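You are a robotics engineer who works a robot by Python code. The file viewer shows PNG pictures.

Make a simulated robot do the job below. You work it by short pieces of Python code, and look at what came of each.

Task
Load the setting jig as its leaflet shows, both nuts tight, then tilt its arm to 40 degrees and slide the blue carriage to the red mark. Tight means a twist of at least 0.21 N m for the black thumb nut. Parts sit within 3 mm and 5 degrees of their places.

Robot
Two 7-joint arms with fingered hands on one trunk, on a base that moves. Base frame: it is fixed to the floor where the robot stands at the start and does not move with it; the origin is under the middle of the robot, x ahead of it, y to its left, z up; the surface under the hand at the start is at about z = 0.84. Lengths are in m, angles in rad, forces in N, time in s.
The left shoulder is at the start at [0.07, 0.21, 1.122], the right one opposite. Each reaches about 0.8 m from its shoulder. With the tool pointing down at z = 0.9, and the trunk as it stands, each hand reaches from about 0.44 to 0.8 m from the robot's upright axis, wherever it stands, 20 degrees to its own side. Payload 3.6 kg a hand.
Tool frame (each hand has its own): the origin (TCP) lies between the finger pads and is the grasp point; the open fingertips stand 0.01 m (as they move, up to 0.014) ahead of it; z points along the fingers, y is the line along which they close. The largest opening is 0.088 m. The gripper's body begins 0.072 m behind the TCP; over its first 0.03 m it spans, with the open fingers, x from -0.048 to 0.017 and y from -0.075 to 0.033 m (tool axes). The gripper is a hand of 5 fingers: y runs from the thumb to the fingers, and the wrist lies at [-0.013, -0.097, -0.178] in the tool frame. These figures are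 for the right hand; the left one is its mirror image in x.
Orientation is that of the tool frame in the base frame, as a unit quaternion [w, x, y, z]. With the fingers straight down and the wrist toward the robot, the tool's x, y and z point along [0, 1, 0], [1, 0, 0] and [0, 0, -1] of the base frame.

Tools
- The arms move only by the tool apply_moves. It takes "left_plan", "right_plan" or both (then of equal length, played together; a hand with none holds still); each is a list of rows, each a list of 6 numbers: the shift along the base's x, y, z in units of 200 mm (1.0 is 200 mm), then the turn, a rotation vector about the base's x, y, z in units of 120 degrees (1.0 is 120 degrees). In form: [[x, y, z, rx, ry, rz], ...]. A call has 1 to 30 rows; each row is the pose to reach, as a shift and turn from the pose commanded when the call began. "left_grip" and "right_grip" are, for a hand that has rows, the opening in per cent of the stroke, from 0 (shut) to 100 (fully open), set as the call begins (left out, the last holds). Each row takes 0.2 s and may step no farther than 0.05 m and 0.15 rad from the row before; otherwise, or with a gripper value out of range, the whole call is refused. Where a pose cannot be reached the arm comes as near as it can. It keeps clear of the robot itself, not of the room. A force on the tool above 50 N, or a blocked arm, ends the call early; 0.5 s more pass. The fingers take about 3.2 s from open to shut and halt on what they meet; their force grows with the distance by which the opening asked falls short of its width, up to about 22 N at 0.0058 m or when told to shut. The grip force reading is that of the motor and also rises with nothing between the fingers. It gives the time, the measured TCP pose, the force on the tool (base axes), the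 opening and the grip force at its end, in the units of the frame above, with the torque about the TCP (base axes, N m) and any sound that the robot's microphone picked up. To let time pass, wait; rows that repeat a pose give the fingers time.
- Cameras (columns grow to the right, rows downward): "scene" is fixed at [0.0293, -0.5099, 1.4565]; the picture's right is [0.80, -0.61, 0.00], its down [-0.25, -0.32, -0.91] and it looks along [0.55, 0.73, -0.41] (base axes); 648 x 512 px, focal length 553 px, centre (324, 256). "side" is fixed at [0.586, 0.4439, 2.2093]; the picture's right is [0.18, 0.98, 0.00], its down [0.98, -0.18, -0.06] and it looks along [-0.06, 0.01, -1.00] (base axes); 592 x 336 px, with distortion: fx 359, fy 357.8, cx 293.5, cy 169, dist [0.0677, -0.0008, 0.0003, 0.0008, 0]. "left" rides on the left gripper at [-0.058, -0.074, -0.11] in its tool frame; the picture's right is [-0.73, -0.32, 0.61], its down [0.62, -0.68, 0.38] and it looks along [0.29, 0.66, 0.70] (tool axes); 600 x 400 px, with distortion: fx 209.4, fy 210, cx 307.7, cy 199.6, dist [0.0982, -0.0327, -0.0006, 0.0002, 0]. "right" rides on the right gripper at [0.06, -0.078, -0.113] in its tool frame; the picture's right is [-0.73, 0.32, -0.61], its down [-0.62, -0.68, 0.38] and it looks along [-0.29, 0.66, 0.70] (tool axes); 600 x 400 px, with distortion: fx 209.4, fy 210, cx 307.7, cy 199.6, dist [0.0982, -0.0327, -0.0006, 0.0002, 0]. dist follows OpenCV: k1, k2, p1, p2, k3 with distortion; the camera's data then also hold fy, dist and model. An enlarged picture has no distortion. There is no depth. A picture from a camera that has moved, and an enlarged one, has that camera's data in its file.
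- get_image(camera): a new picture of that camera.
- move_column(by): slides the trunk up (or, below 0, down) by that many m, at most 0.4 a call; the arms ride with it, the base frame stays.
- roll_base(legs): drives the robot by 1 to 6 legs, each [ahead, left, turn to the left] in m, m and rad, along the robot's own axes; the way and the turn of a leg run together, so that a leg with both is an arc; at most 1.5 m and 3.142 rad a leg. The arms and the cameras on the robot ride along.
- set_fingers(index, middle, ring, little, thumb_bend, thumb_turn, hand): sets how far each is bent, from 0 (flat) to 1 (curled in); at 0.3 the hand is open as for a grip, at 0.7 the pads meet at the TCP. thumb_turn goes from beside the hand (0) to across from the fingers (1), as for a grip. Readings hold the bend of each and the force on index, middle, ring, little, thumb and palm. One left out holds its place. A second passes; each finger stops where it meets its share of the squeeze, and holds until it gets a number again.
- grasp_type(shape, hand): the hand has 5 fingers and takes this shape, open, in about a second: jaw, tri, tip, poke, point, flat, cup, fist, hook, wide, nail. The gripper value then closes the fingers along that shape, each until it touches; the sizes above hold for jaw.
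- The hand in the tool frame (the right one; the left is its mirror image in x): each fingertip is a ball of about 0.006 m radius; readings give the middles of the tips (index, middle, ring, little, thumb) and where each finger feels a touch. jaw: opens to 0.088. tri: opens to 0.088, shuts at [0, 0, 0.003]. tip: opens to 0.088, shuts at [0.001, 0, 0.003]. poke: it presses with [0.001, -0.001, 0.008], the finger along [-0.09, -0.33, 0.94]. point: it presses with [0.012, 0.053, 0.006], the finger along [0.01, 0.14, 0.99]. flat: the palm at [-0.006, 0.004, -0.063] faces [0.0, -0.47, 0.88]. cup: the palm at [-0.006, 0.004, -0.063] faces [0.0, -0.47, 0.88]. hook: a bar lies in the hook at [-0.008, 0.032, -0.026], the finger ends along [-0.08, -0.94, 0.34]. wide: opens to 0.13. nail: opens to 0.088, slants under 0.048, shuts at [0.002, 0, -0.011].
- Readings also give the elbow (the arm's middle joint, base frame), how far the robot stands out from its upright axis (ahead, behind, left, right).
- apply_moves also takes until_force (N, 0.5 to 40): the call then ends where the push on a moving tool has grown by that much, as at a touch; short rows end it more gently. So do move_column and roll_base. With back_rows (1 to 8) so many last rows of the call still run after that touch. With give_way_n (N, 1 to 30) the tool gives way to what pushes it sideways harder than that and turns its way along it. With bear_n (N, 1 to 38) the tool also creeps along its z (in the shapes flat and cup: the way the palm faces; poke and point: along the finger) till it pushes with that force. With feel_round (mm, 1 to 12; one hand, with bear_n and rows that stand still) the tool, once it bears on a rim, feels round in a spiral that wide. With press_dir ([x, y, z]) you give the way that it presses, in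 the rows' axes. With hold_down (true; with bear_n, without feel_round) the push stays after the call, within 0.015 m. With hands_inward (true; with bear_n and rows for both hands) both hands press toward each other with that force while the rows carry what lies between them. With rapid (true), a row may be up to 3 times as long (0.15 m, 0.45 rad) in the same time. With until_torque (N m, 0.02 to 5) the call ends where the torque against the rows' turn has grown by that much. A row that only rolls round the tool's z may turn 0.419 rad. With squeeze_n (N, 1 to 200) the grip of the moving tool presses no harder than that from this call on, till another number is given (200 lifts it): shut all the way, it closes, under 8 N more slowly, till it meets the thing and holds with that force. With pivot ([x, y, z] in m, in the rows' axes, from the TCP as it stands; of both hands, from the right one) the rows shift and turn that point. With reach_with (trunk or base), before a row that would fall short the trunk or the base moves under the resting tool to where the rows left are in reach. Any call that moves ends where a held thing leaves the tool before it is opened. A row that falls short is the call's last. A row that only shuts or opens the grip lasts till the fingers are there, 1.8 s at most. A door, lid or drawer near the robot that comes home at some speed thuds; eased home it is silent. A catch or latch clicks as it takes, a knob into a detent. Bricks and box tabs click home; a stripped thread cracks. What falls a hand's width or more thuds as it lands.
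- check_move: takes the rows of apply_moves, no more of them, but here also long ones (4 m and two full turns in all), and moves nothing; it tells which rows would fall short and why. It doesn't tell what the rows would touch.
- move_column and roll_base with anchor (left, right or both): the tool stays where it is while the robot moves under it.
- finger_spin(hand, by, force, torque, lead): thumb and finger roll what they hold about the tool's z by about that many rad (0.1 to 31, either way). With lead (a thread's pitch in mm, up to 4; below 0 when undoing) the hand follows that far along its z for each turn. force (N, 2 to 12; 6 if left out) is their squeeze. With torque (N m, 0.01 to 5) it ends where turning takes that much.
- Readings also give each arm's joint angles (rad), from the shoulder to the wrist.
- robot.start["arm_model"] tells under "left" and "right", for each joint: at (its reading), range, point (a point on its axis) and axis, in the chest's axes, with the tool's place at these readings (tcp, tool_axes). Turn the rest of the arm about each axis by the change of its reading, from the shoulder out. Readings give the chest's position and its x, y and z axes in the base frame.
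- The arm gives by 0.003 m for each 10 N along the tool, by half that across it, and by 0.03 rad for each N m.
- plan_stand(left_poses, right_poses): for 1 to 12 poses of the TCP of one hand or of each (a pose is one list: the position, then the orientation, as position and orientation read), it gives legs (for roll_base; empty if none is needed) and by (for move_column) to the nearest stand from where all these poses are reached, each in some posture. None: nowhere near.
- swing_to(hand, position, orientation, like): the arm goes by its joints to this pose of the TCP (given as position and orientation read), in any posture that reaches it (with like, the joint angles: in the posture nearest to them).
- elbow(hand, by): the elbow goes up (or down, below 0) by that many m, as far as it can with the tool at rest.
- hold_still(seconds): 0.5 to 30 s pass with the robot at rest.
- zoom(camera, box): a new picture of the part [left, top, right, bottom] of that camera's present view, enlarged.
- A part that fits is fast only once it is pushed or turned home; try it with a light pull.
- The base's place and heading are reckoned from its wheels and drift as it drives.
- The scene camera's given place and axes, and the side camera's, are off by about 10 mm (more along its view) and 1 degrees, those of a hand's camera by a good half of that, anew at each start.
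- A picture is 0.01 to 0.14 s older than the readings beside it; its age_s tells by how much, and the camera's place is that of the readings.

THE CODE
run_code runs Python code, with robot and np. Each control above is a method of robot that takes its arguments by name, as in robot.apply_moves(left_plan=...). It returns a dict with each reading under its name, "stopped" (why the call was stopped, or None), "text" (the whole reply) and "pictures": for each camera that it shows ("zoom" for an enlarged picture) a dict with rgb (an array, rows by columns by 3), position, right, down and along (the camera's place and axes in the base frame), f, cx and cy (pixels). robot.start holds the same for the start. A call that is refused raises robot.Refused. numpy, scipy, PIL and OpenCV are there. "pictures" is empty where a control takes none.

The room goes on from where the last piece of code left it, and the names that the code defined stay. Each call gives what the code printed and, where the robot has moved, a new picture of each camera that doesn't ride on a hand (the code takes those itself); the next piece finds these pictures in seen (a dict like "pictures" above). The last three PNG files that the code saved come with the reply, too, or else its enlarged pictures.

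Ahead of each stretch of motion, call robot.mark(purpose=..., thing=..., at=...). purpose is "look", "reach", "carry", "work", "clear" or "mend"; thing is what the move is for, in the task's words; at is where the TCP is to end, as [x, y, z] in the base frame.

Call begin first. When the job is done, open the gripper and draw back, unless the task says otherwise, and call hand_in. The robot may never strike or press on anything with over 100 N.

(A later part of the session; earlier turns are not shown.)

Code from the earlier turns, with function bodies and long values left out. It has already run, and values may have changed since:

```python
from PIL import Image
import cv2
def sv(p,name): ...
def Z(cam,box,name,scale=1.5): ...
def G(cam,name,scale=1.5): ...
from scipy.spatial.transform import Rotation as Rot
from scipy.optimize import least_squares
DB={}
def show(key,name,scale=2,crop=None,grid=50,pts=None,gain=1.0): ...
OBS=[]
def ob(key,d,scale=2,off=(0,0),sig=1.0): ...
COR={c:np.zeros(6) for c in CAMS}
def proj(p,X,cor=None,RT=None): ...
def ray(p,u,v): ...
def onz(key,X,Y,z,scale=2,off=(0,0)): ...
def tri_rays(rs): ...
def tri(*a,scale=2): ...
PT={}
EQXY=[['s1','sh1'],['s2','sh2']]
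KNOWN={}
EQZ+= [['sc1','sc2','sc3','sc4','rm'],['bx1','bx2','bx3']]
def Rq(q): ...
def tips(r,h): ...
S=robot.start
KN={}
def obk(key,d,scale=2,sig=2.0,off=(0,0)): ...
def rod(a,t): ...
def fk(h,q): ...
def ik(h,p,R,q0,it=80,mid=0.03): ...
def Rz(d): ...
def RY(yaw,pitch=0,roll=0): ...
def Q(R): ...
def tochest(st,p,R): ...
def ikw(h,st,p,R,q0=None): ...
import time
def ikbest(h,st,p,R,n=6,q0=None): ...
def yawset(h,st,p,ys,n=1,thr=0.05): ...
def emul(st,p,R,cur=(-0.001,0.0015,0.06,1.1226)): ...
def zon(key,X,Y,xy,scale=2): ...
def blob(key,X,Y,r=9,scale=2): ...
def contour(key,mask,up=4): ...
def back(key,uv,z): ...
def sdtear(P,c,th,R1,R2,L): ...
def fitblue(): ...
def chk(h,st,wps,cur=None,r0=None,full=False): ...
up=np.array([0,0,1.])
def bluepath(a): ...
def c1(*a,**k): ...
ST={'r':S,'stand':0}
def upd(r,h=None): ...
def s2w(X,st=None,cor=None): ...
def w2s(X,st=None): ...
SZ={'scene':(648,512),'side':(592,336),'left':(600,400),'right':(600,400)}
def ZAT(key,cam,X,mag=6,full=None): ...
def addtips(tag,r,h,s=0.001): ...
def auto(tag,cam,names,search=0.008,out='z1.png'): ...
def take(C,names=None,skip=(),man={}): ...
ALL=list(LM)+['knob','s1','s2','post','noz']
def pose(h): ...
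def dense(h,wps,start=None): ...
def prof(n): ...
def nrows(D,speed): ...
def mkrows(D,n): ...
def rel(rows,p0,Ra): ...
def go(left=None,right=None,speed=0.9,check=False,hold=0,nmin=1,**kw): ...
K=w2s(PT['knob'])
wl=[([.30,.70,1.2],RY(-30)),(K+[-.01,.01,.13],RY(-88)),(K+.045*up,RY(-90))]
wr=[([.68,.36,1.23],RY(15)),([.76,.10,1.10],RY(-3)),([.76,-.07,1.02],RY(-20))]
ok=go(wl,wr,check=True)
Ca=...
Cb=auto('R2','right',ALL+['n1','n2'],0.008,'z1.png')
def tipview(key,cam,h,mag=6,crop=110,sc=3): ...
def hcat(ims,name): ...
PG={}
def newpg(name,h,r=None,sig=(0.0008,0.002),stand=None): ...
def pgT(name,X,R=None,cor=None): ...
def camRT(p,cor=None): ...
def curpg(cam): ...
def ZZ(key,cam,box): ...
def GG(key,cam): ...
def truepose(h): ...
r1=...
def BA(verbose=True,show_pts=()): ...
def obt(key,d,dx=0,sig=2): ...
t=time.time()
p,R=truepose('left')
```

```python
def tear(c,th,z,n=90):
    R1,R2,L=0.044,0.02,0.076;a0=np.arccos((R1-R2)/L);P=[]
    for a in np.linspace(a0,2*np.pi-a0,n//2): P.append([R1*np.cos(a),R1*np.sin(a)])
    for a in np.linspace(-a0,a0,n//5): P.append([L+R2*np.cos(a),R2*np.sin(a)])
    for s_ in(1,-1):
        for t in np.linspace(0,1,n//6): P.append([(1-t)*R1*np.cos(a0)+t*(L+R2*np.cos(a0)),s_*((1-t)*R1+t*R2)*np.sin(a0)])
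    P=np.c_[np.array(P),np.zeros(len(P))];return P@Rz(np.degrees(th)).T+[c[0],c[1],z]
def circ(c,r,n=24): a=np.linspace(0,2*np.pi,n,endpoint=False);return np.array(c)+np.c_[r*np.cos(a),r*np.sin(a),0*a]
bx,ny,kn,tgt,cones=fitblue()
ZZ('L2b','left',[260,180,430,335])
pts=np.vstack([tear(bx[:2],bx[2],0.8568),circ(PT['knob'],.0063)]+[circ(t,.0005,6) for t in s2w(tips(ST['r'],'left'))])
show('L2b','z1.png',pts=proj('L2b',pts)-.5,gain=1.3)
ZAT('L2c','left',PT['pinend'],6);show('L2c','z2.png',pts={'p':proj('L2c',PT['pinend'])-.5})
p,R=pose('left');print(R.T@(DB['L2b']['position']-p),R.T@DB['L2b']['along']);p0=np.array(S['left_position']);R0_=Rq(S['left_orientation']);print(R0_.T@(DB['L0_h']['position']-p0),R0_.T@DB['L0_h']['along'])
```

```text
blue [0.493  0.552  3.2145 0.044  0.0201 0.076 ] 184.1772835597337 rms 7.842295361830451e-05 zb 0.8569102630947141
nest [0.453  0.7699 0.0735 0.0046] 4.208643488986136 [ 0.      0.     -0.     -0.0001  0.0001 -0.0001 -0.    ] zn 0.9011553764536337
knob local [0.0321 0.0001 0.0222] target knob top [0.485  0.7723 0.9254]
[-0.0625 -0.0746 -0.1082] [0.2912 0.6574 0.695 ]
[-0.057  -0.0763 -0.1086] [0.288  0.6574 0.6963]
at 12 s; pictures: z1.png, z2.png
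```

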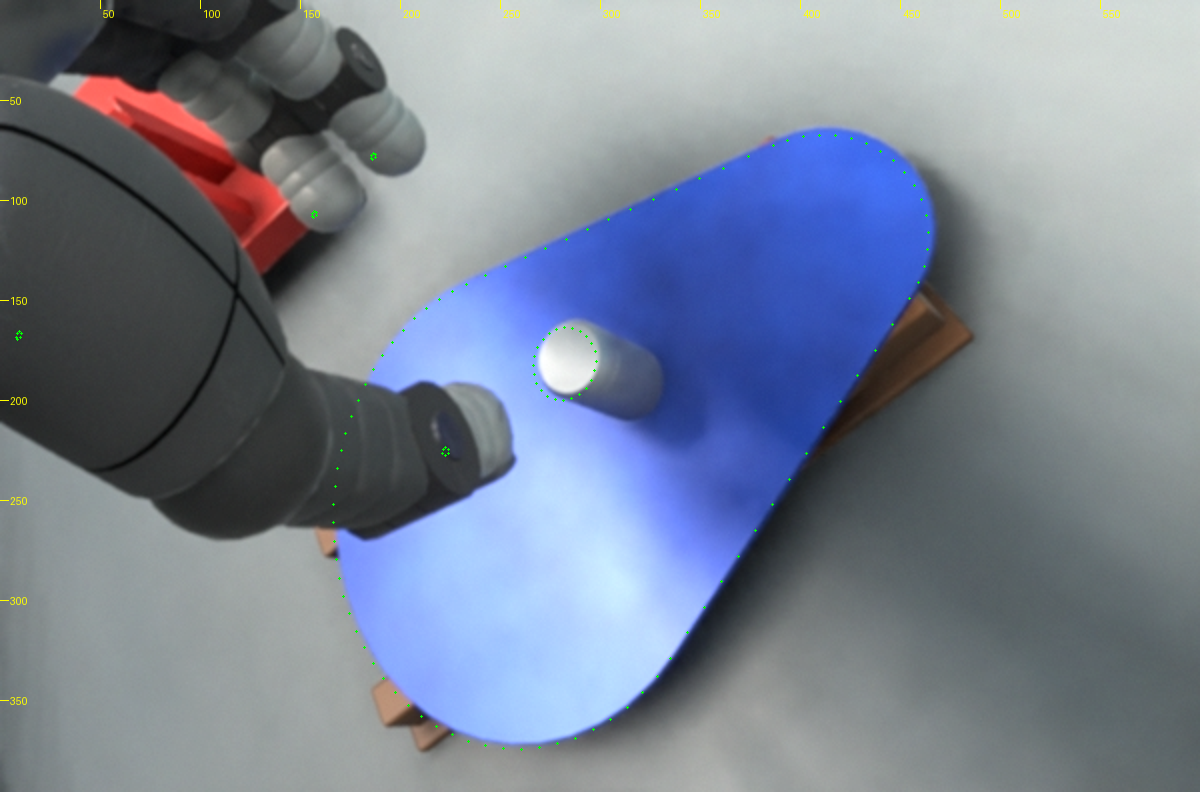

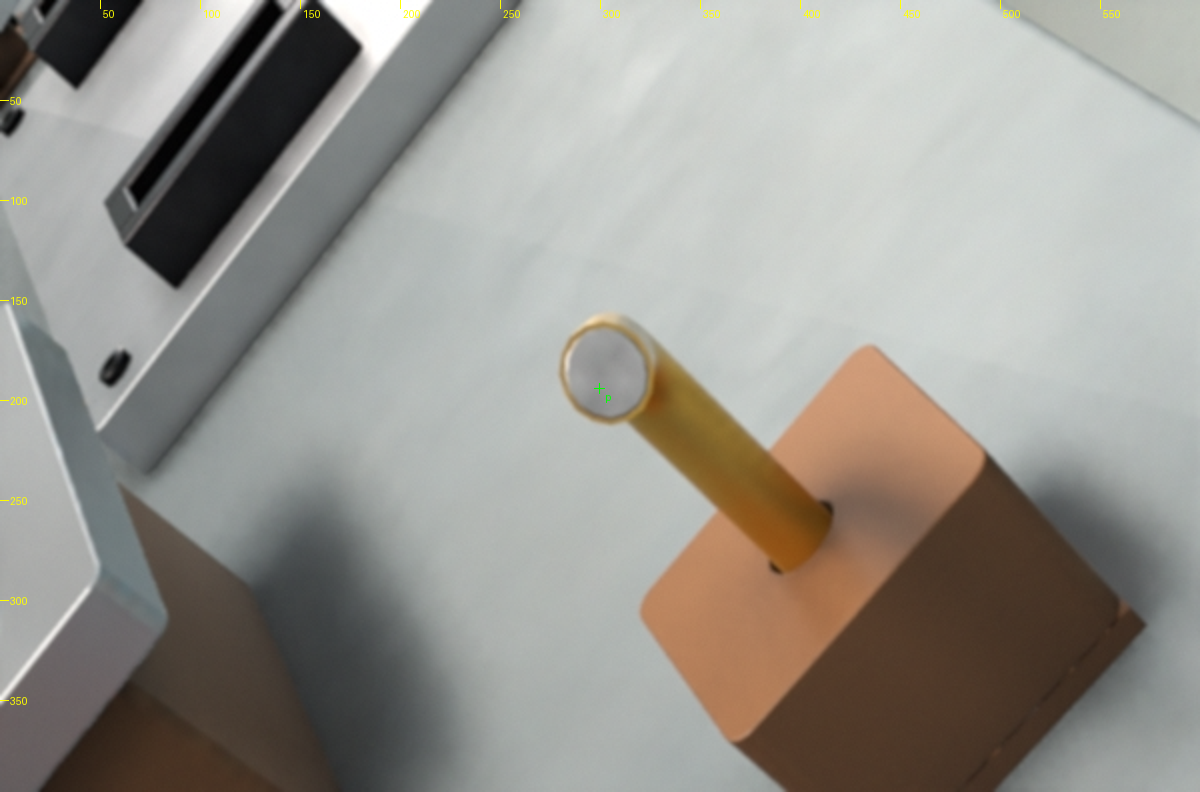

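```python
r=upd(robot.hold_still(seconds=0.5),['left','right'])
for h in('left','right'):
    p,R=pose(h);g=GG('_f',h);print(h,g['position'],R.T@(g['position']-p),R.T@g['along'],R.T@g['right'])
print(DB['L2b']['position'],DB['L2']['position'],DB['L2_knob']['position'],DB['R2_full']['position'])
p0=np.array(S['right_position']);R0_=Rq(S['right_orientation']);print(R0_.T@(DB['R0_h']['position']-p0),R0_.T@DB['R0_h']['along'])
for h,k in(('left','L1_full'),('right','R1_full')):
    print(Rq(r1[h+'_orientation']).T@(DB[k]['position']-r1[h+'_position']))
print(r['chest position'],r['chest axes'])
for h in('left','right'):
    x=fk(h,np.array(r[h+'_joint angles']))[0];print(np.array(r['chest position'])+np.array(r['chest axes']).T@x)
```

```text
t 12.1 stopped None
  left [0.4652, 0.5499, 0.9255] yaw -90.0 z [-0.004  0.004 -1.   ] F [0.1, -0.5, -0.7] T [-0.03, -0.01, 0.06] gap 0.0374 ff 0.0 [0.0, 0.0, 0.0, 0.1, 0.1, 0.0]
  right [0.7586, -0.0707, 1.0218] yaw -20.2 z [ 0.  0. -1.] F [-0.7, 0.0, -0.4] T [0.0, 0.03, 0.03] gap 0.0876 ff 0.1 [0.1, 0.0, 0.0, 0.1, 0.1, 0.0]
  [('left_mean force', [-0.11, 0.12, 0.15]), ('right_mean force', [-0.01, -0.39, -0.2])]
left [0.4031 0.6241 1.0342] [-0.0625 -0.0746 -0.1082] [0.2909 0.6576 0.695 ] [-0.7265 -0.321   0.6076]
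right [0.7063 0.0108 1.1364] [ 0.0584 -0.0772 -0.1146] [-0.2895  0.6569  0.6961] [-0.727   0.3222 -0.6065]
[0.4029 0.6243 1.0341] [0.4029 0.6243 1.0341] [0.4029 0.6243 1.0341] [0.7062 0.0108 1.1364]
[ 0.0602 -0.0777 -0.1134] [-0.2901  0.6585  0.6943]
[-0.0578 -0.0759 -0.1095]
[ 0.0605 -0.0783 -0.1126]
[0.0747, 0.2779, 1.3023] [[0.8635, 0.5043, -0.0024], [-0.5043, 0.8635, 0.0015], [0.0028, -0.0001, 1.0]]
[0.4626 0.5477 0.9261]
[ 0.7576 -0.0738  1.0215]
at 12 s; pictures: scene, side
```

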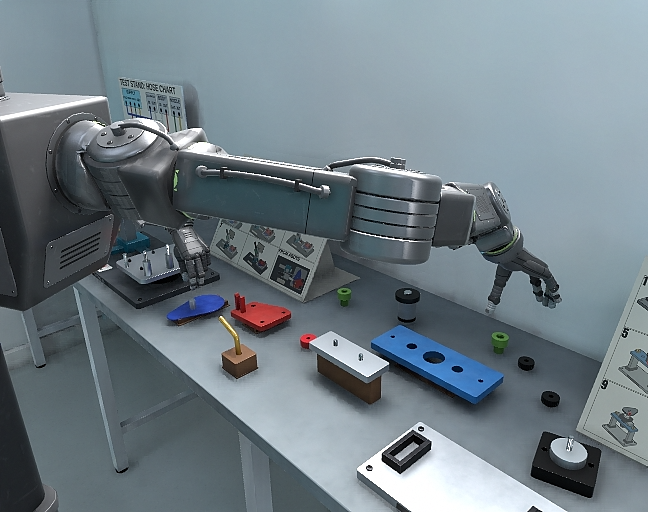

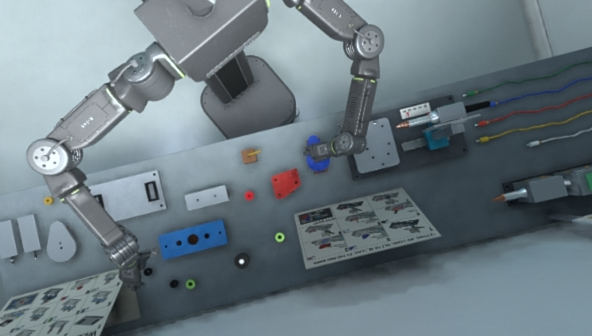

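```python
C0={'left':np.array([-0.057,-0.0763,-0.1086]),'right':np.array([0.0602,-0.0777,-0.1134])}
def camRT(p,cor=None):
    cor=cor or COR;c=cor[p['cam']]
    if '_R' not in p:
        U,_,Vt=np.linalg.svd(np.array([p['right'],p['down'],p['along']]).T);p['_R']=U@Vt
    R=p['_R'];T=np.array(p['position'])
    if p.get('pg'): T=PG[p['pg']]['c']+PG[p['pg']]['R']@C0[p['cam']]
    T=T+R@c[:3]; R=R@Rot.from_rotvec(c[3:]).as_matrix()
    if p['cam'] in('left','right'):
        if p.get('pg'): T,R=pgT(p['pg'],T,R,cor)
        st=p.get('stand',0)
        if st: T=s2w(T,st,cor);R=Rot.from_rotvec(cor['st%d'%st][3:]).as_matrix()@R
    return R,T
def curpg(cam):
    if cam not in('left','right'): return None
    g=ST.get('pg'+cam)
    if g and np.allclose(PG[g]['c'],ST['r'][cam+'_position'],atol=3e-4) and np.allclose(PG[g]['R'],pose(cam)[1],atol=5e-3): return g
    ST['n']=ST.get('n',2)+1;g=cam[0]+str(ST['n']);newpg(g,cam,sig=(0.002,0.003));return g
for g in PG: PG[g]['sig']=(0.002,0.003)
obk('L2b',dict(l2I=(390,140),l2M=(326,193),l2T=(473,428)),2,4)
ob('L2c',dict(pinend=(607,372),blk=(801,536)));ob('scene_parts',dict(blk=(729,705)));ob('side_parts',dict(blk=(195,224)));ob('L0_parts',dict(blk=(909,225)))
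BA(2,['knob','s1','s2','n1','n2'])
p,R=truepose('left');print(p,PT['knob']-p,R)
bx,ny,kn,tgt,cones=fitblue()
pts=np.vstack([tear(bx[:2],bx[2],0.8568),circ(PT['knob'],.0063)]+[circ(p+R@t,.0005,6) for t in np.array(ST['r']['left_fingertips'])])
show('L2b','z1.png',pts=proj('L2b',pts)-.5,gain=1.3)
```

```text
scene [-0.0085 -0.0088 -0.0135  0.0037  0.0086  0.026 ] [0.0029 0.0018 0.0025 0.0014 0.0027 0.0016]
side [-0.0019 -0.0028 -0.0046 -0.0053 -0.0013 -0.0033] [0.0026 0.0026 0.0025 0.002  0.0019 0.0027]
left [ 0.0039 -0.0016 -0.0195 -0.0063 -0.009   0.0033] [0.0006 0.0006 0.0007 0.0024 0.0021 0.0023]
right [-0.0024 -0.0006  0.001  -0.0019  0.0023 -0.0051] [0.0007 0.0007 0.0008 0.0027 0.0026 0.0025]
st1 [-0.0015 -0.0032  0.0004  0.0009 -0.0016 -0.0025] [0.0019 0.0019 0.0009 0.0015 0.0017 0.0025]
pgl0 [-0.      0.0001  0.      0.0002 -0.0002  0.0004] [0.0015 0.0015 0.0011 0.0021 0.0022 0.0023]
pgr0 [-0.0002 -0.0004  0.0001 -0.0006  0.      0.    ] [0.0015 0.0015 0.0013 0.0023 0.0025 0.0024]
pgl1 [ 0.0006 -0.0003  0.0002 -0.     -0.0005 -0.0002] [0.0016 0.0015 0.0014 0.0023 0.0023 0.0021]
pgr1 [-0.0008 -0.0001  0.     -0.0004  0.0003  0.0002] [0.0013 0.0012 0.0011 0.0023 0.0024 0.002 ]
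pgl2 [-0.001   0.0002 -0.0006  0.0004  0.0001 -0.0008] [0.0012 0.0012 0.0011 0.0024 0.0026 0.002 ]
pgr2 [ 0.0009 -0.0004  0.0003  0.0002 -0.0003 -0.0001] [0.0017 0.0016 0.0013 0.0026 0.0027 0.0022]
knob [0.4612 0.5496 0.8792] stand: [0.4623 0.5528 0.8786]
s1 [0.4213 0.695  0.9629] stand: [0.4221 0.6982 0.9622]
s2 [0.4793 0.6992 0.9629] stand: [0.4801 0.7026 0.9622]
n1 [ 0.7924 -0.1408  0.8579] stand: [ 0.7952 -0.1367  0.8575]
n2 [ 0.8532 -0.0538  0.8579] stand: [ 0.8558 -0.0496  0.8573]
rms 0.6040639091340524
  big L0_parts blk [-2.6068 -1.1269]
[0.463  0.5468 0.9255] [-0.0017  0.0028 -0.0463] [[ 1.     -0.0033 -0.0025]
 [-0.0033 -1.      0.0053]
 [-0.0025 -0.0053 -1.    ]]
blue [0.493  0.552  3.2145 0.044  0.0201 0.076 ] 184.1781987069333 rms 7.842617451117965e-05 zb 0.8568342768689826
nest [0.453  0.7698 0.0735 0.0046] 4.2099060670376485 [ 0.      0.     -0.     -0.0001  0.0001 -0.0001 -0.    ] zn 0.9011752536724351
knob local [0.0319 0.0001 0.0224] target knob top [0.4849 0.7722 0.9255]
at 12 s; pictures: z1.png
```

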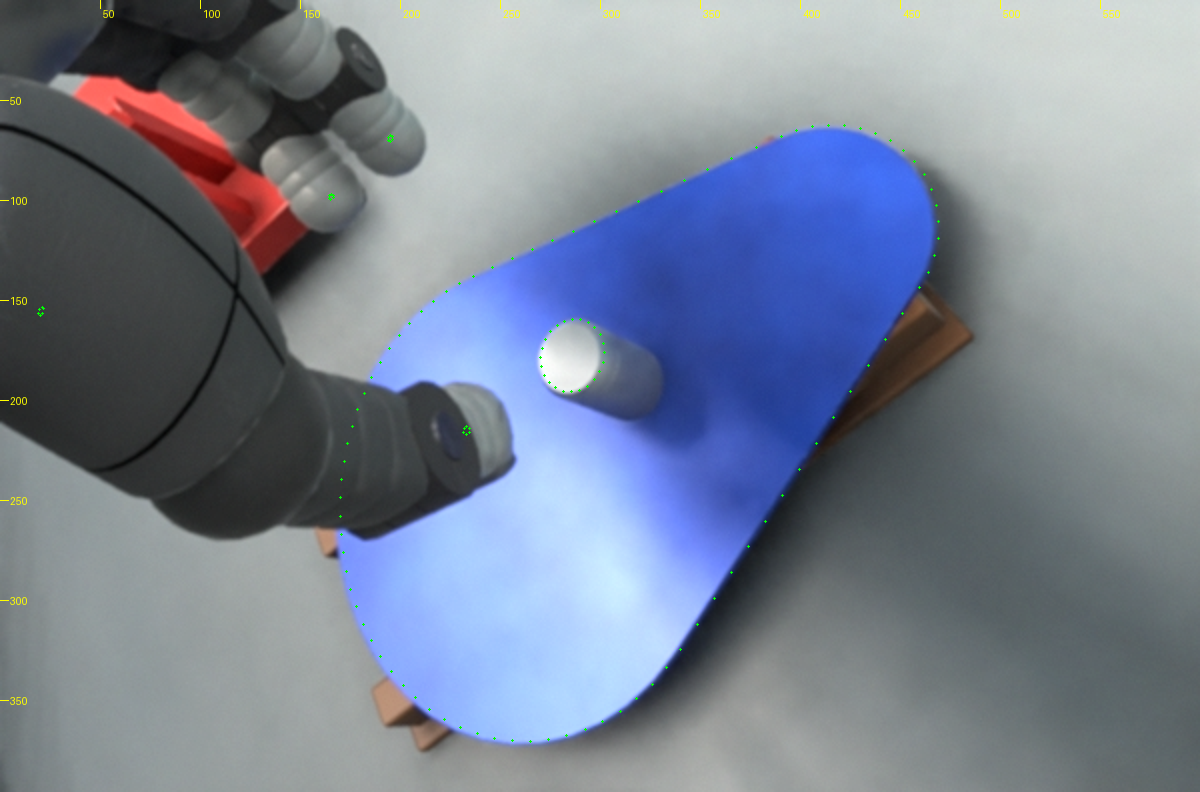

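```python
def cmd(h,Xw):
    "reading-frame position at which the true TCP is at world point Xw"
    return pose(h)[0]+(w2s(Xw)-w2s(truepose(h)[0]))
def grip(h,val,n=1,**kw):
    return upd(robot.apply_moves(**{h+'_plan':[[0.]*6]*n,h+'_grip':val},**kw),h)
fl=lambda X:[float(a) for a in X]
T=cmd('left',PT['knob']+[0,.001,-.0065])
robot.mark(purpose='reach',thing='blue plate',at=fl(T))
go([(T+.02*up,None),(T,None)],speed=.35)
r=grip('left',0,squeeze_n=14);print(r['left_fingertips'])
ZZ('L3b','left',[240,140,440,340]);show('L3b','z1.png',pts=proj('L3b',np.vstack([tear(bx[:2],bx[2],0.8568),circ(PT['knob'],.0063)]))-.5,gain=1.3)
ZAT('S3k','scene',PT['knob'],6);show('S3k','z2.png',1.5,pts=proj('S3k',tear(bx[:2],bx[2],0.8568))-.5)
```

```text
t 13.4 stopped None
  left [0.4609, 0.5538, 0.8722] yaw -90.0 z [-0.004  0.004 -1.   ] F [0.0, -0.3, -0.6] T [0.0, -0.02, 0.0] gap 0.0374 ff 0.1 [0.0, 0.0, 0.0, 0.0, 0.1, 0.0]
  [("left joints allow a turn about the tool's z of", [0.698, -2.269])]
t 15.9 stopped None
  left [0.4609, 0.5535, 0.872] yaw -90.0 z [-0.004  0.002 -1.   ] F [0.0, 0.6, -0.4] T [-0.01, -0.01, -0.01] gap 0.0092 ff 9.7 [2.5, 4.8, 0.0, 0.0, 7.3, 0.0]
  [('left_mean force', [0.03, 0.17, 0.03]), ('left_touch', [[-0.0041, 0.0049, 0.0036], [0.0056, 0.0077, 0.0028], None, None, [0.0012, -0.0054, 0.0018]]), ('right_mean force', [0.06, 0.14, -0.01]), ("left joints allow a turn about the tool's z of", [0.698, -2.269])]
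[[-0.0087, 0.0073, 0.0039], [0.0076, 0.0099, 0.0026], [0.0207, -0.005, -0.051], [0.0302, -0.0062, -0.0564], [-0.0008, -0.0103, 0.0019]]
at 16 s; pictures: scene, side, z1.png, z2.png
```

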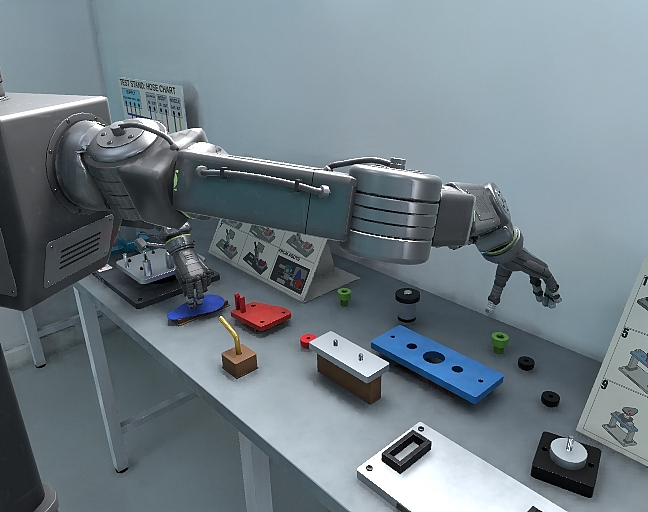

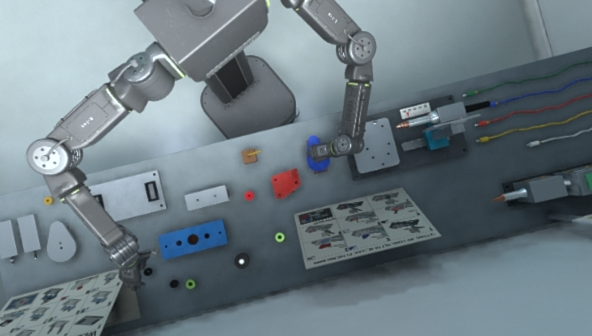

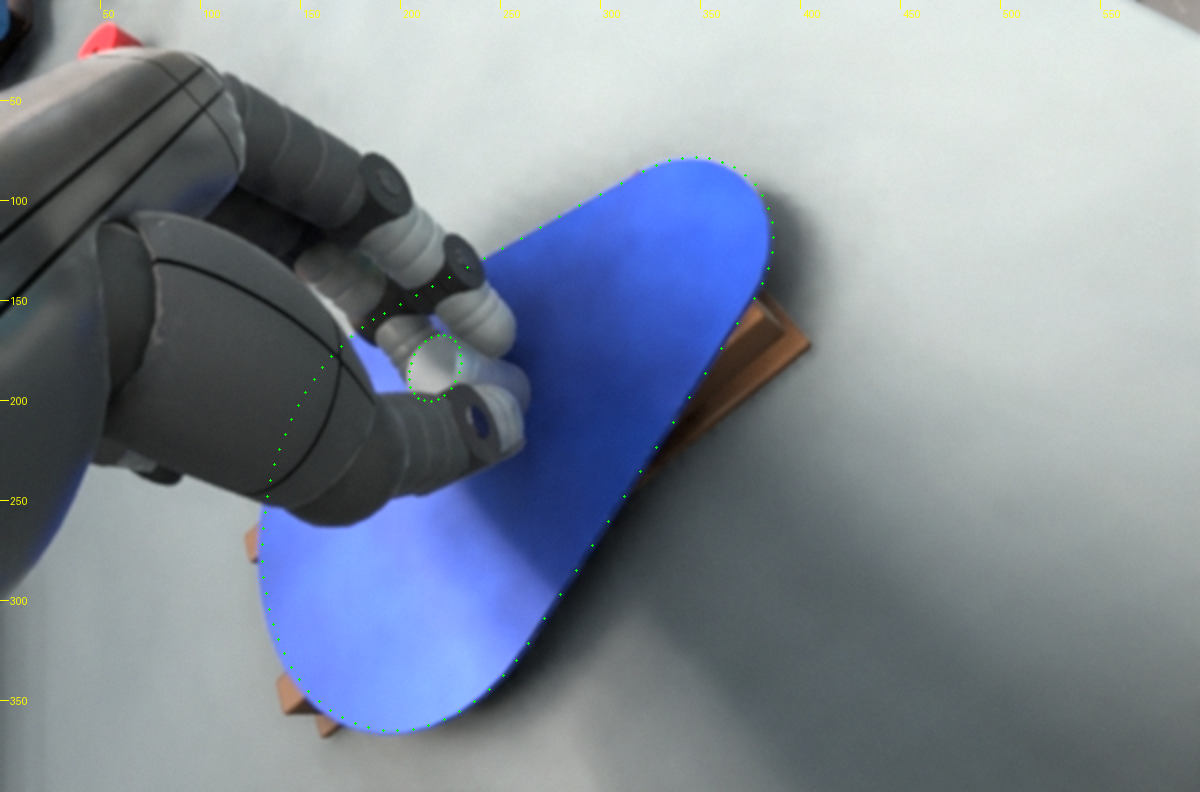

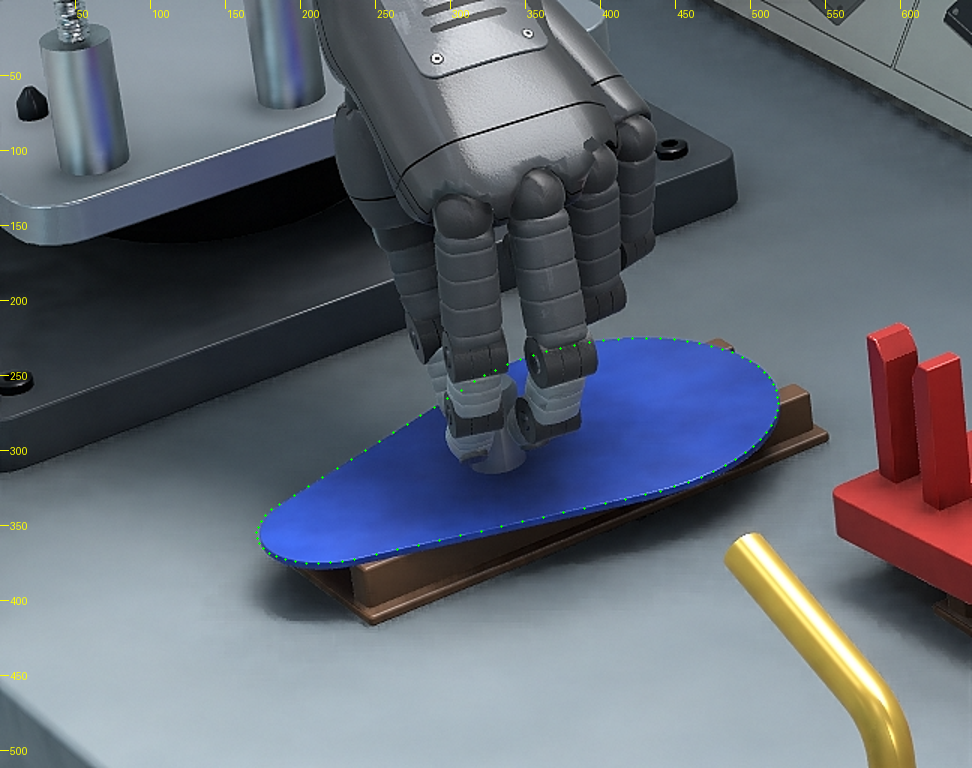

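```python
p,Rp=pose('left');pk_read=p.copy();Rpk=Rp.copy()
D=w2s(tgt-.0065*up)+[0,-.001,0]
wl=[(p+.035*up,Rp),(p+[.02,.02,.10],Rz(40)@Rp),(p+[.045,.10,.13],Rz(110)@Rp),([D[0]+.04,D[1]-.02,1.0],Rz(170)@Rp),([D[0]+.03,D[1],.985],Rz(180)@Rp),([D[0]+.006,D[1],.95],None),(D+.017*up,None)]
if go(wl,check=True,speed=.8):
    robot.mark(purpose='carry',thing='blue plate',at=fl(D))
    r=go(wl,speed=.8);print(r['left_joint angles'],r['left_fingertips'],D)
    ZZ('L4b','left',[240,140,440,340])
    show('L4b','z1.png',pts=proj('L3b',np.vstack([tear(bx[:2],bx[2],0.8568),circ(PT['knob'],.0063)]))-.5,gain=1.3)
    ZAT('S4k','scene',tgt,5);show('S4k','z2.png',1.5,pts=proj('S4k',tear(ny[:2],ny[2],0.9032+.017))-.5)
    Ca=auto('L4','left',['c%d'%i for i in range(7)]+['b2','s1','s2','post'],0.005,'z3.png')
```

```text
30 rows: every row is in reach
t 22.5 stopped None
  left [0.4857, 0.776, 0.9328] yaw 89.8 z [ 0.004  0.006 -1.   ] F [0.7, -0.1, -0.9] T [0.03, -0.05, 0.02] gap 0.0072 ff 13.9 [6.9, 12.3, 0.1, 0.0, 12.0, 0.0]
  [('left_touch', [[-0.0039, 0.0041, 0.0029], [0.0049, 0.0067, 0.0035], None, None, [0.0014, -0.0058, 0.0023]]), ("left joints allow a turn about the tool's z of", [1.396, -0.698])]
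[1.492, 0.417, -2.108, 1.278, 1.031, -1.297, 2.164] [[-0.0075, 0.0053, 0.0031], [0.0074, 0.0107, 0.0034], [0.021, -0.0034, -0.0548], [0.0311, -0.0055, -0.0585], [-0.0002, -0.0084, 0.0017]] [0.4854 0.7746 0.9182]
at 22 s; pictures: scene, side, z1.png, z2.png, z3.png
```

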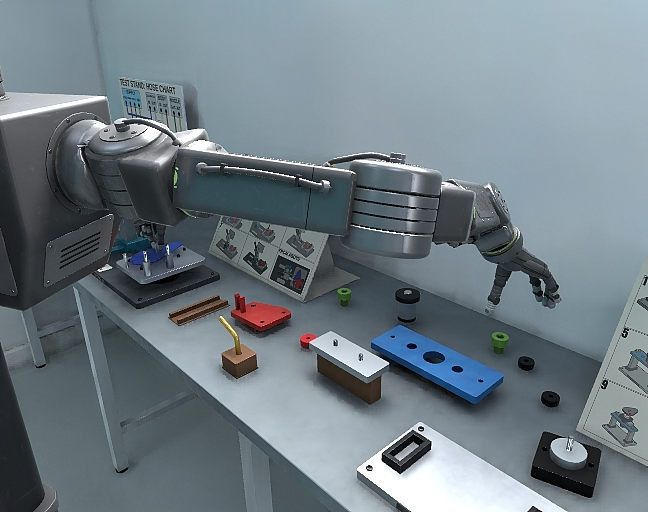

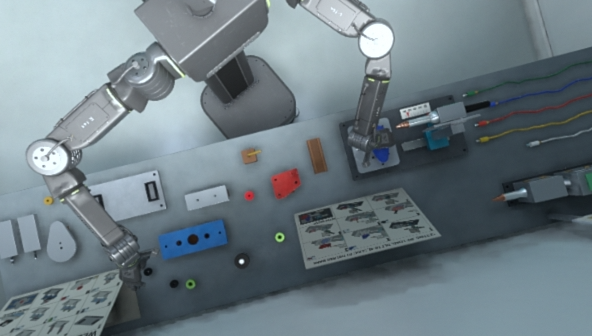

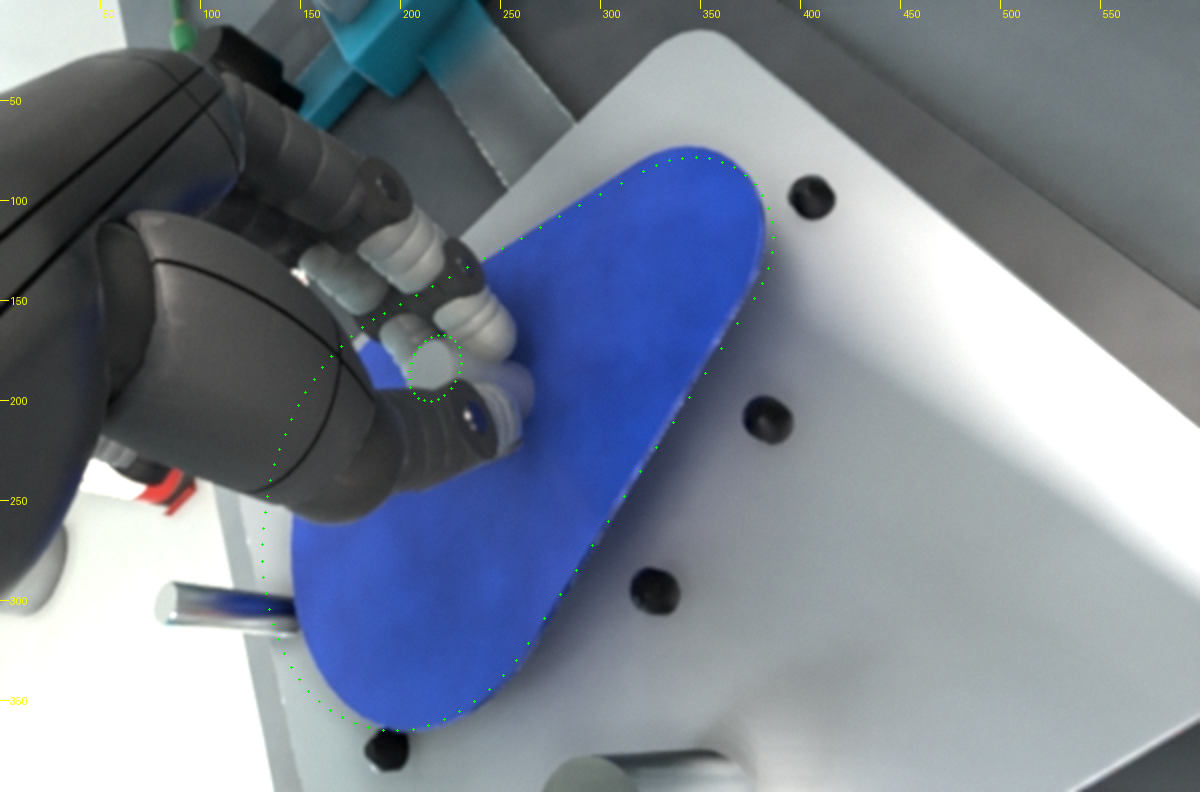

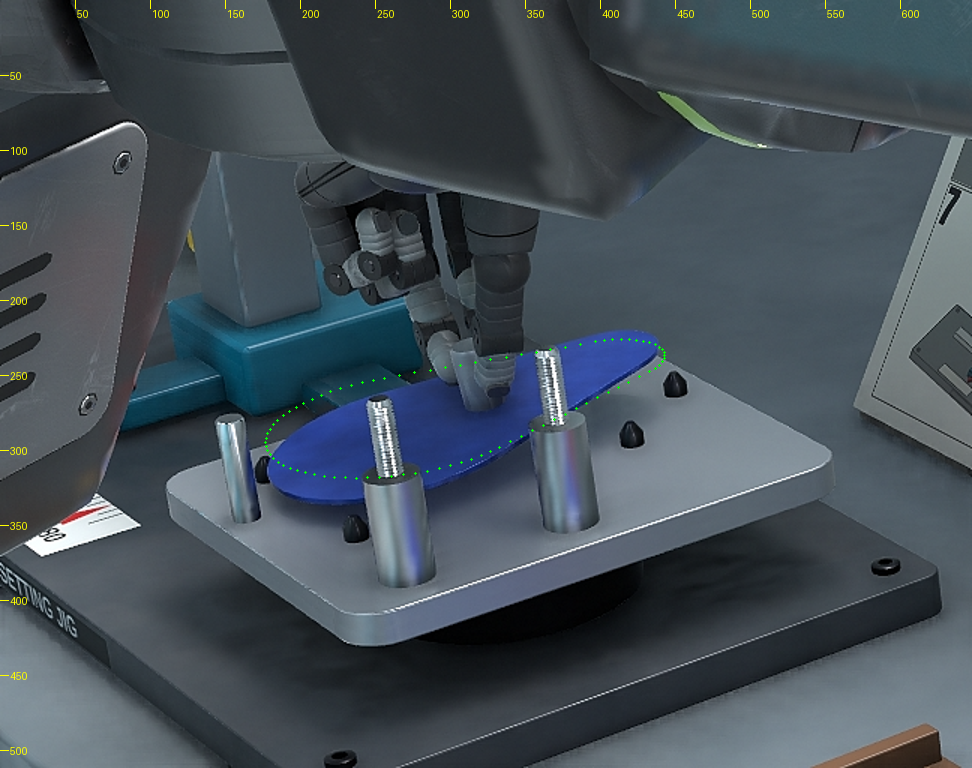

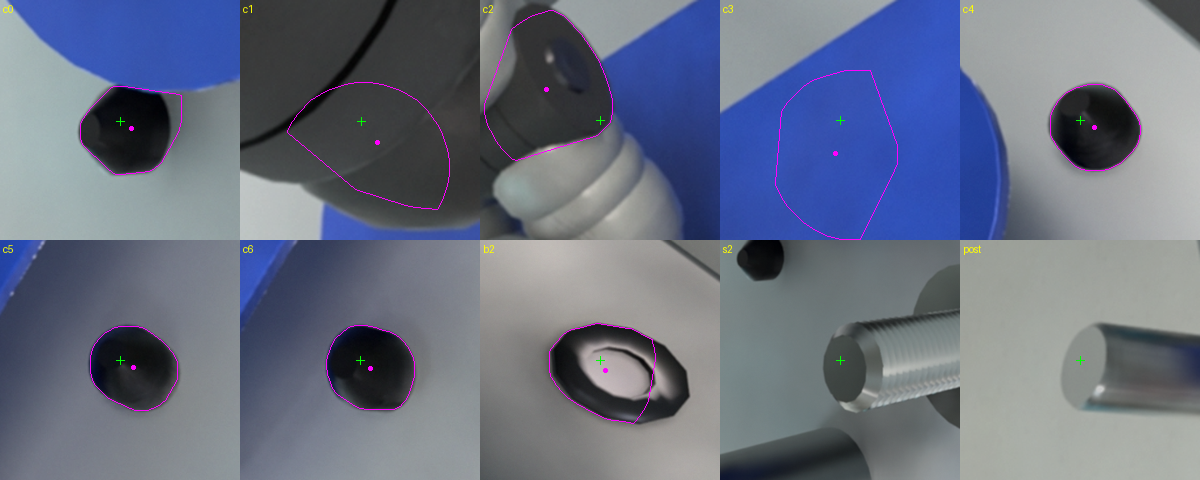

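```python
take(Ca,names=['c4','c5','c6'],man=dict(s2=(844,368),post=(1084,366)))
BA(1)
def edgepts(key,mask,step=10):
    m=cv2.resize(mask.astype(np.float32),None,fx=4,fy=4,interpolation=cv2.INTER_CUBIC)>0
    cs,_=cv2.findContours(m.astype(np.uint8),cv2.RETR_EXTERNAL,cv2.CHAIN_APPROX_NONE)
    return np.vstack([(c[::step,0,:]+.5)/4 for c in cs if cv2.contourArea(c)>8000])
def bluemask(key):
    a=cv2.GaussianBlur(np.asarray(DB[key]['rgb']).astype(np.float32),(0,0),0.6);return (a[...,2]-a[...,1])/(a[...,2]+10)-0.32
def fitplate(keys,x0):
    rs=[]
    for k in keys:
        e=edgepts(k,bluemask(k));rr=[ray(k,*q) for q in e];rs.append((rr[0][0],np.array([d for T,d in rr])))
    def res(x):
        R=Rot.from_rotvec(x[3:]).as_matrix()@Rz(4.2);n=R[:,2];out=[]
        for T,d in rs:
            P=T+d*(((x[:3]-T)@n)/(d@n))[:,None];out.append(sdtear((P-x[:3])@R,np.array([-.032,0]),0,.044,.02,.076))
        return np.concatenate(out)
    for fs in(.003,.001,.0004): s=least_squares(res,x0,loss='cauchy',f_scale=fs,x_scale=[.001]*3+[.02]*3);x0=s.x
    print('inl',np.mean(np.abs(s.fun)<.0007));return s.x
ZAT('D4k','side',tgt,6)
xp=fitplate(['L4b','S4k','D4k'],[.485,.773,.918,0,-.13,0]);print(xp[:3],np.degrees(xp[3:]),'target',tgt-.0224*up)
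Rpl=Rot.from_rotvec(xp[3:]).as_matrix()@Rz(4.2);pts=tear([-.032,0],0,0)@Rpl.T+xp[:3];print('lowest',pts[:,2].min())
show('L4b','z1.png',pts=proj('L4b',pts)-.5,gain=1.3);show('S4k','z2.png',1.5,pts=proj('S4k',pts)-.5);show('D4k','z3.png',2,pts=proj('D4k',pts)-.5)
```

```text
left [ 0.0039 -0.0017 -0.0195 -0.0061 -0.0088  0.0033] [0.0005 0.0006 0.0007 0.0023 0.0019 0.0021]
right [-0.0022 -0.0005  0.0011 -0.0019  0.0024 -0.0054] [0.0007 0.0007 0.0008 0.0027 0.0025 0.0024]
st1 [-0.0016 -0.0028  0.0003  0.0008 -0.0015 -0.0026] [0.0019 0.0018 0.0009 0.0014 0.0016 0.0024]
pgr2 [ 0.0013 -0.0004  0.0004  0.0001 -0.0003 -0.0001] [0.0017 0.0016 0.0012 0.0026 0.0026 0.0022]
pgl3 [-0. -0.  0. -0. -0. -0.] [0.002 0.002 0.002 0.003 0.003 0.003]
pgl4 [-0.0004  0.0006  0.0003  0.0002 -0.0001  0.0002] [0.0012 0.0011 0.0011 0.0026 0.0026 0.0022]
rms 0.40662032252193236
inl 0.5167701863354037
[0.4839 0.7735 0.9173] [ 0.3079 -6.4284 -0.9458] target [0.4849 0.7722 0.9031]
lowest 0.9088025490493472
at 22 s; pictures: z1.png, z2.png, z3.png
```

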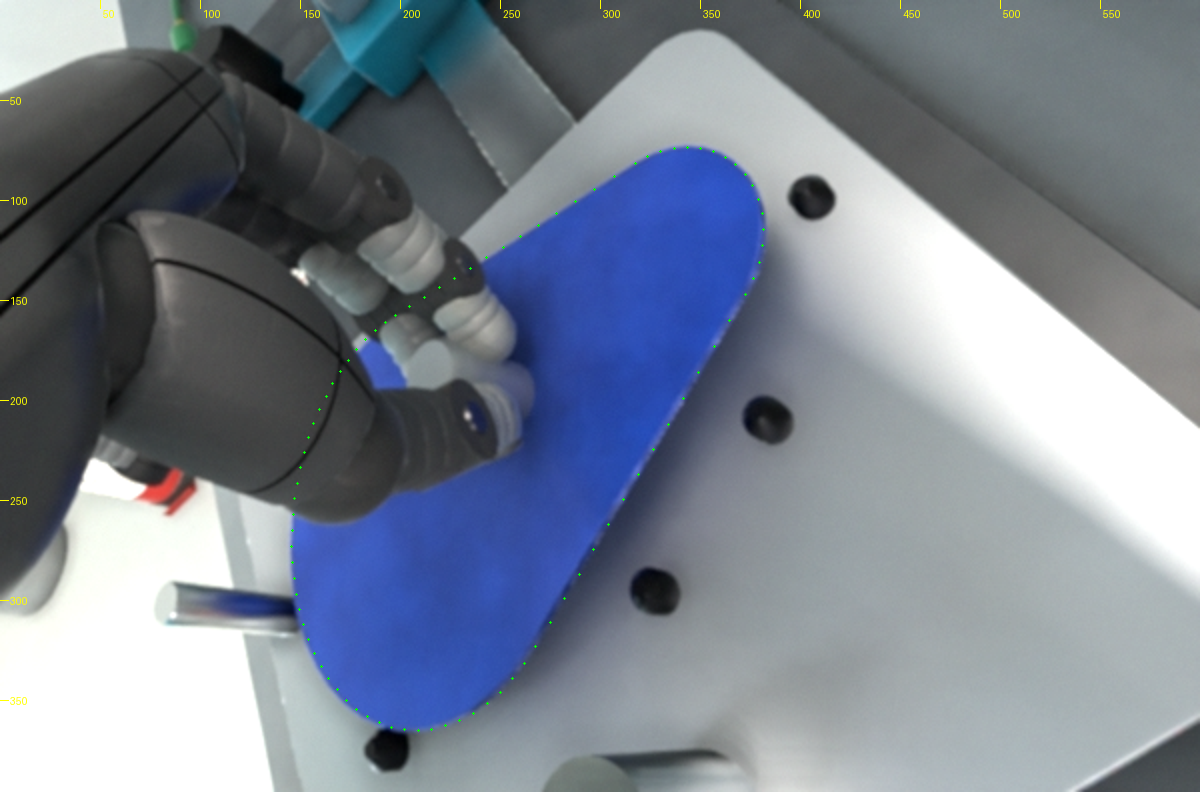

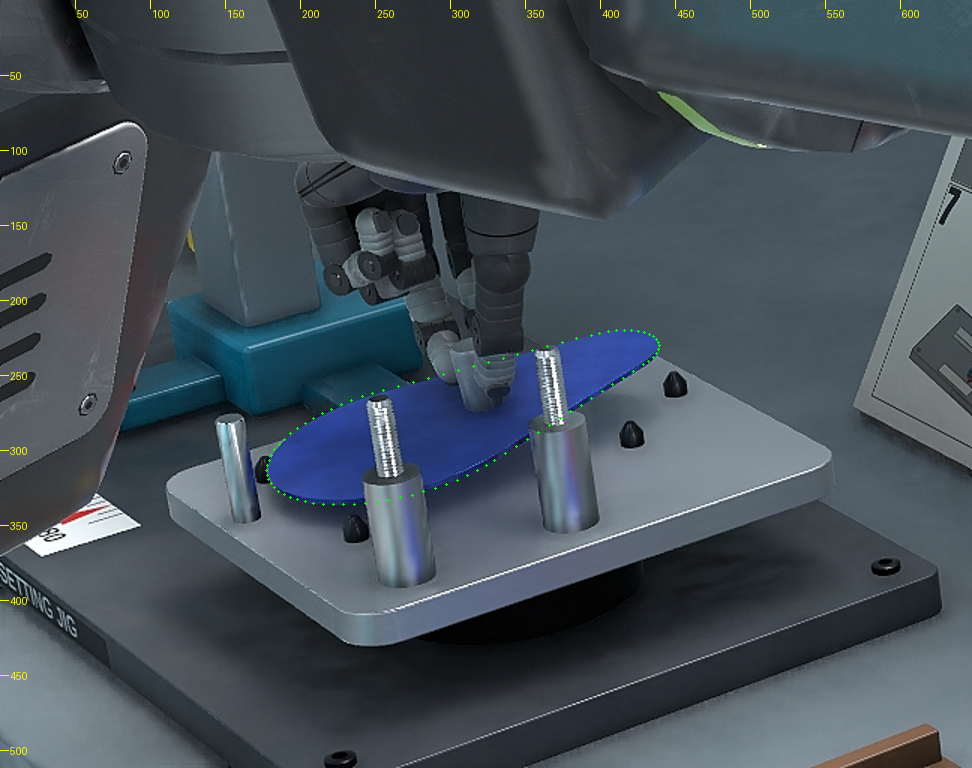

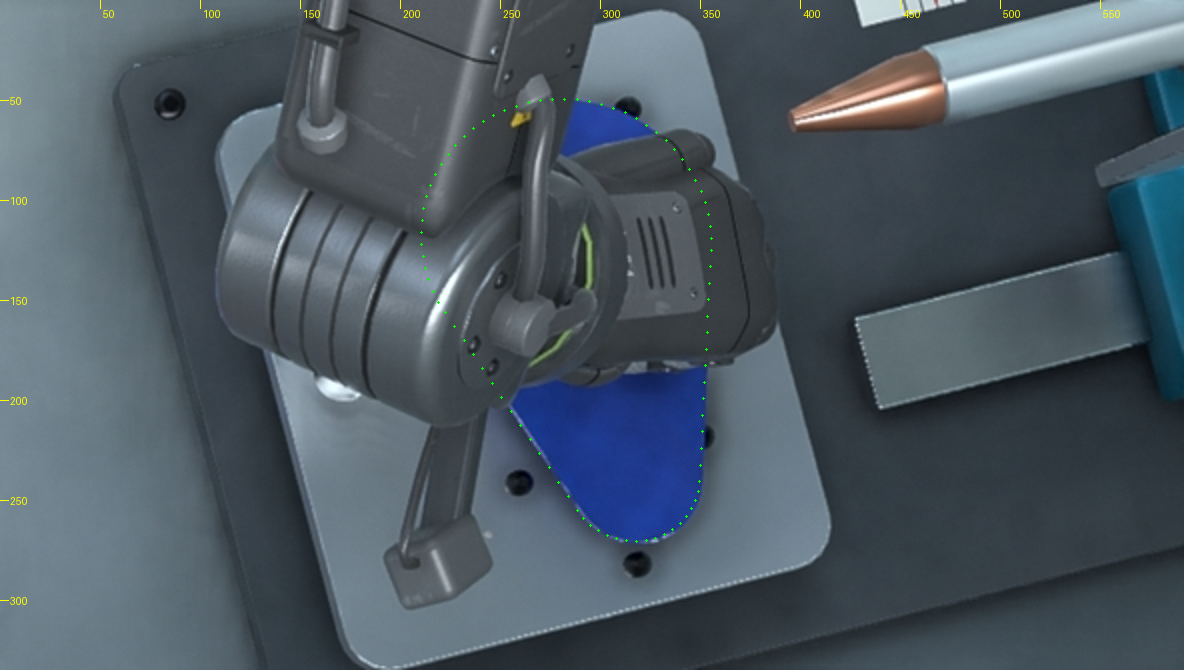

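```python
p,Rp=pose('left');pt,_=truepose('left')
dR=Rot.from_rotvec(-xp[3:]*[1,.75,1]).as_matrix()
goal=tgt-.0224*up+[0.0003,0,0]
Tt=cmd('left',goal+dR@(pt-xp[:3]))
wl=[(Tt+.011*up,dR@Rp),(Tt+.005*up,None),(Tt-.003*up,None)]
if go(wl,check=True,speed=.15):
    robot.mark(purpose='carry',thing='blue plate',at=fl(Tt))
    r=go(wl,speed=.15,until_force=3);print(Tt,r['left_joint angles'])
    ZZ('L5b','left',[240,140,440,340]);ZAT('S5k','scene',tgt,6);ZAT('D5k','side',tgt,6)
    xp=fitplate(['L5b','S5k','D5k'],list(goal)+[0,0,0]);print(xp[:3],np.degrees(xp[3:]),'target',goal)
    pts=tear(ny[:2],ny[2],0.9031)
    show('L5b','z1.png',pts=proj('L5b',pts)-.5,gain=1.3);show('S5k','z2.png',1.5,pts=proj('S5k',pts)-.5)
```

```text
7 rows: every row is in reach
t 24.4 stopped stopped in row 7 (left hand): the force on the tool changed by as much as was asked; the commanded pose now lies on the row's line, as far along as the tool got
  left [0.4869, 0.7734, 0.9269] yaw 91.0 z [-0.084 -0.005 -0.996] F [0.2, -0.2, -0.2] T [0.03, -0.02, 0.02] gap 0.0063 ff 14.4 [10.6, 14.7, 0.1, 0.0, 11.4, 0.0]
  [('left_touch', [[-0.0048, 0.0042, 0.0026], [0.007, 0.0065, 0.0034], None, None, [-0.0021, -0.0032, 0.0016]]), ("left joints allow a turn about the tool's z of", [1.396, -0.524]), ('stopped in row 7 (left hand)', "the force on the tool changed by as much as was asked; the commanded pose now lies on the row's line, as far along as the tool got")]
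[0.4883 0.7749 0.9185] [1.492, 0.326, -2.162, 1.143, 1.157, -1.307, 2.075]
inl 0.31280193236714976
[0.4842 0.7729 0.9094] [-0.6962 -2.3299 29.5421] target [0.4852 0.7722 0.9031]
at 24 s; pictures: scene, side, z1.png, z2.png
```

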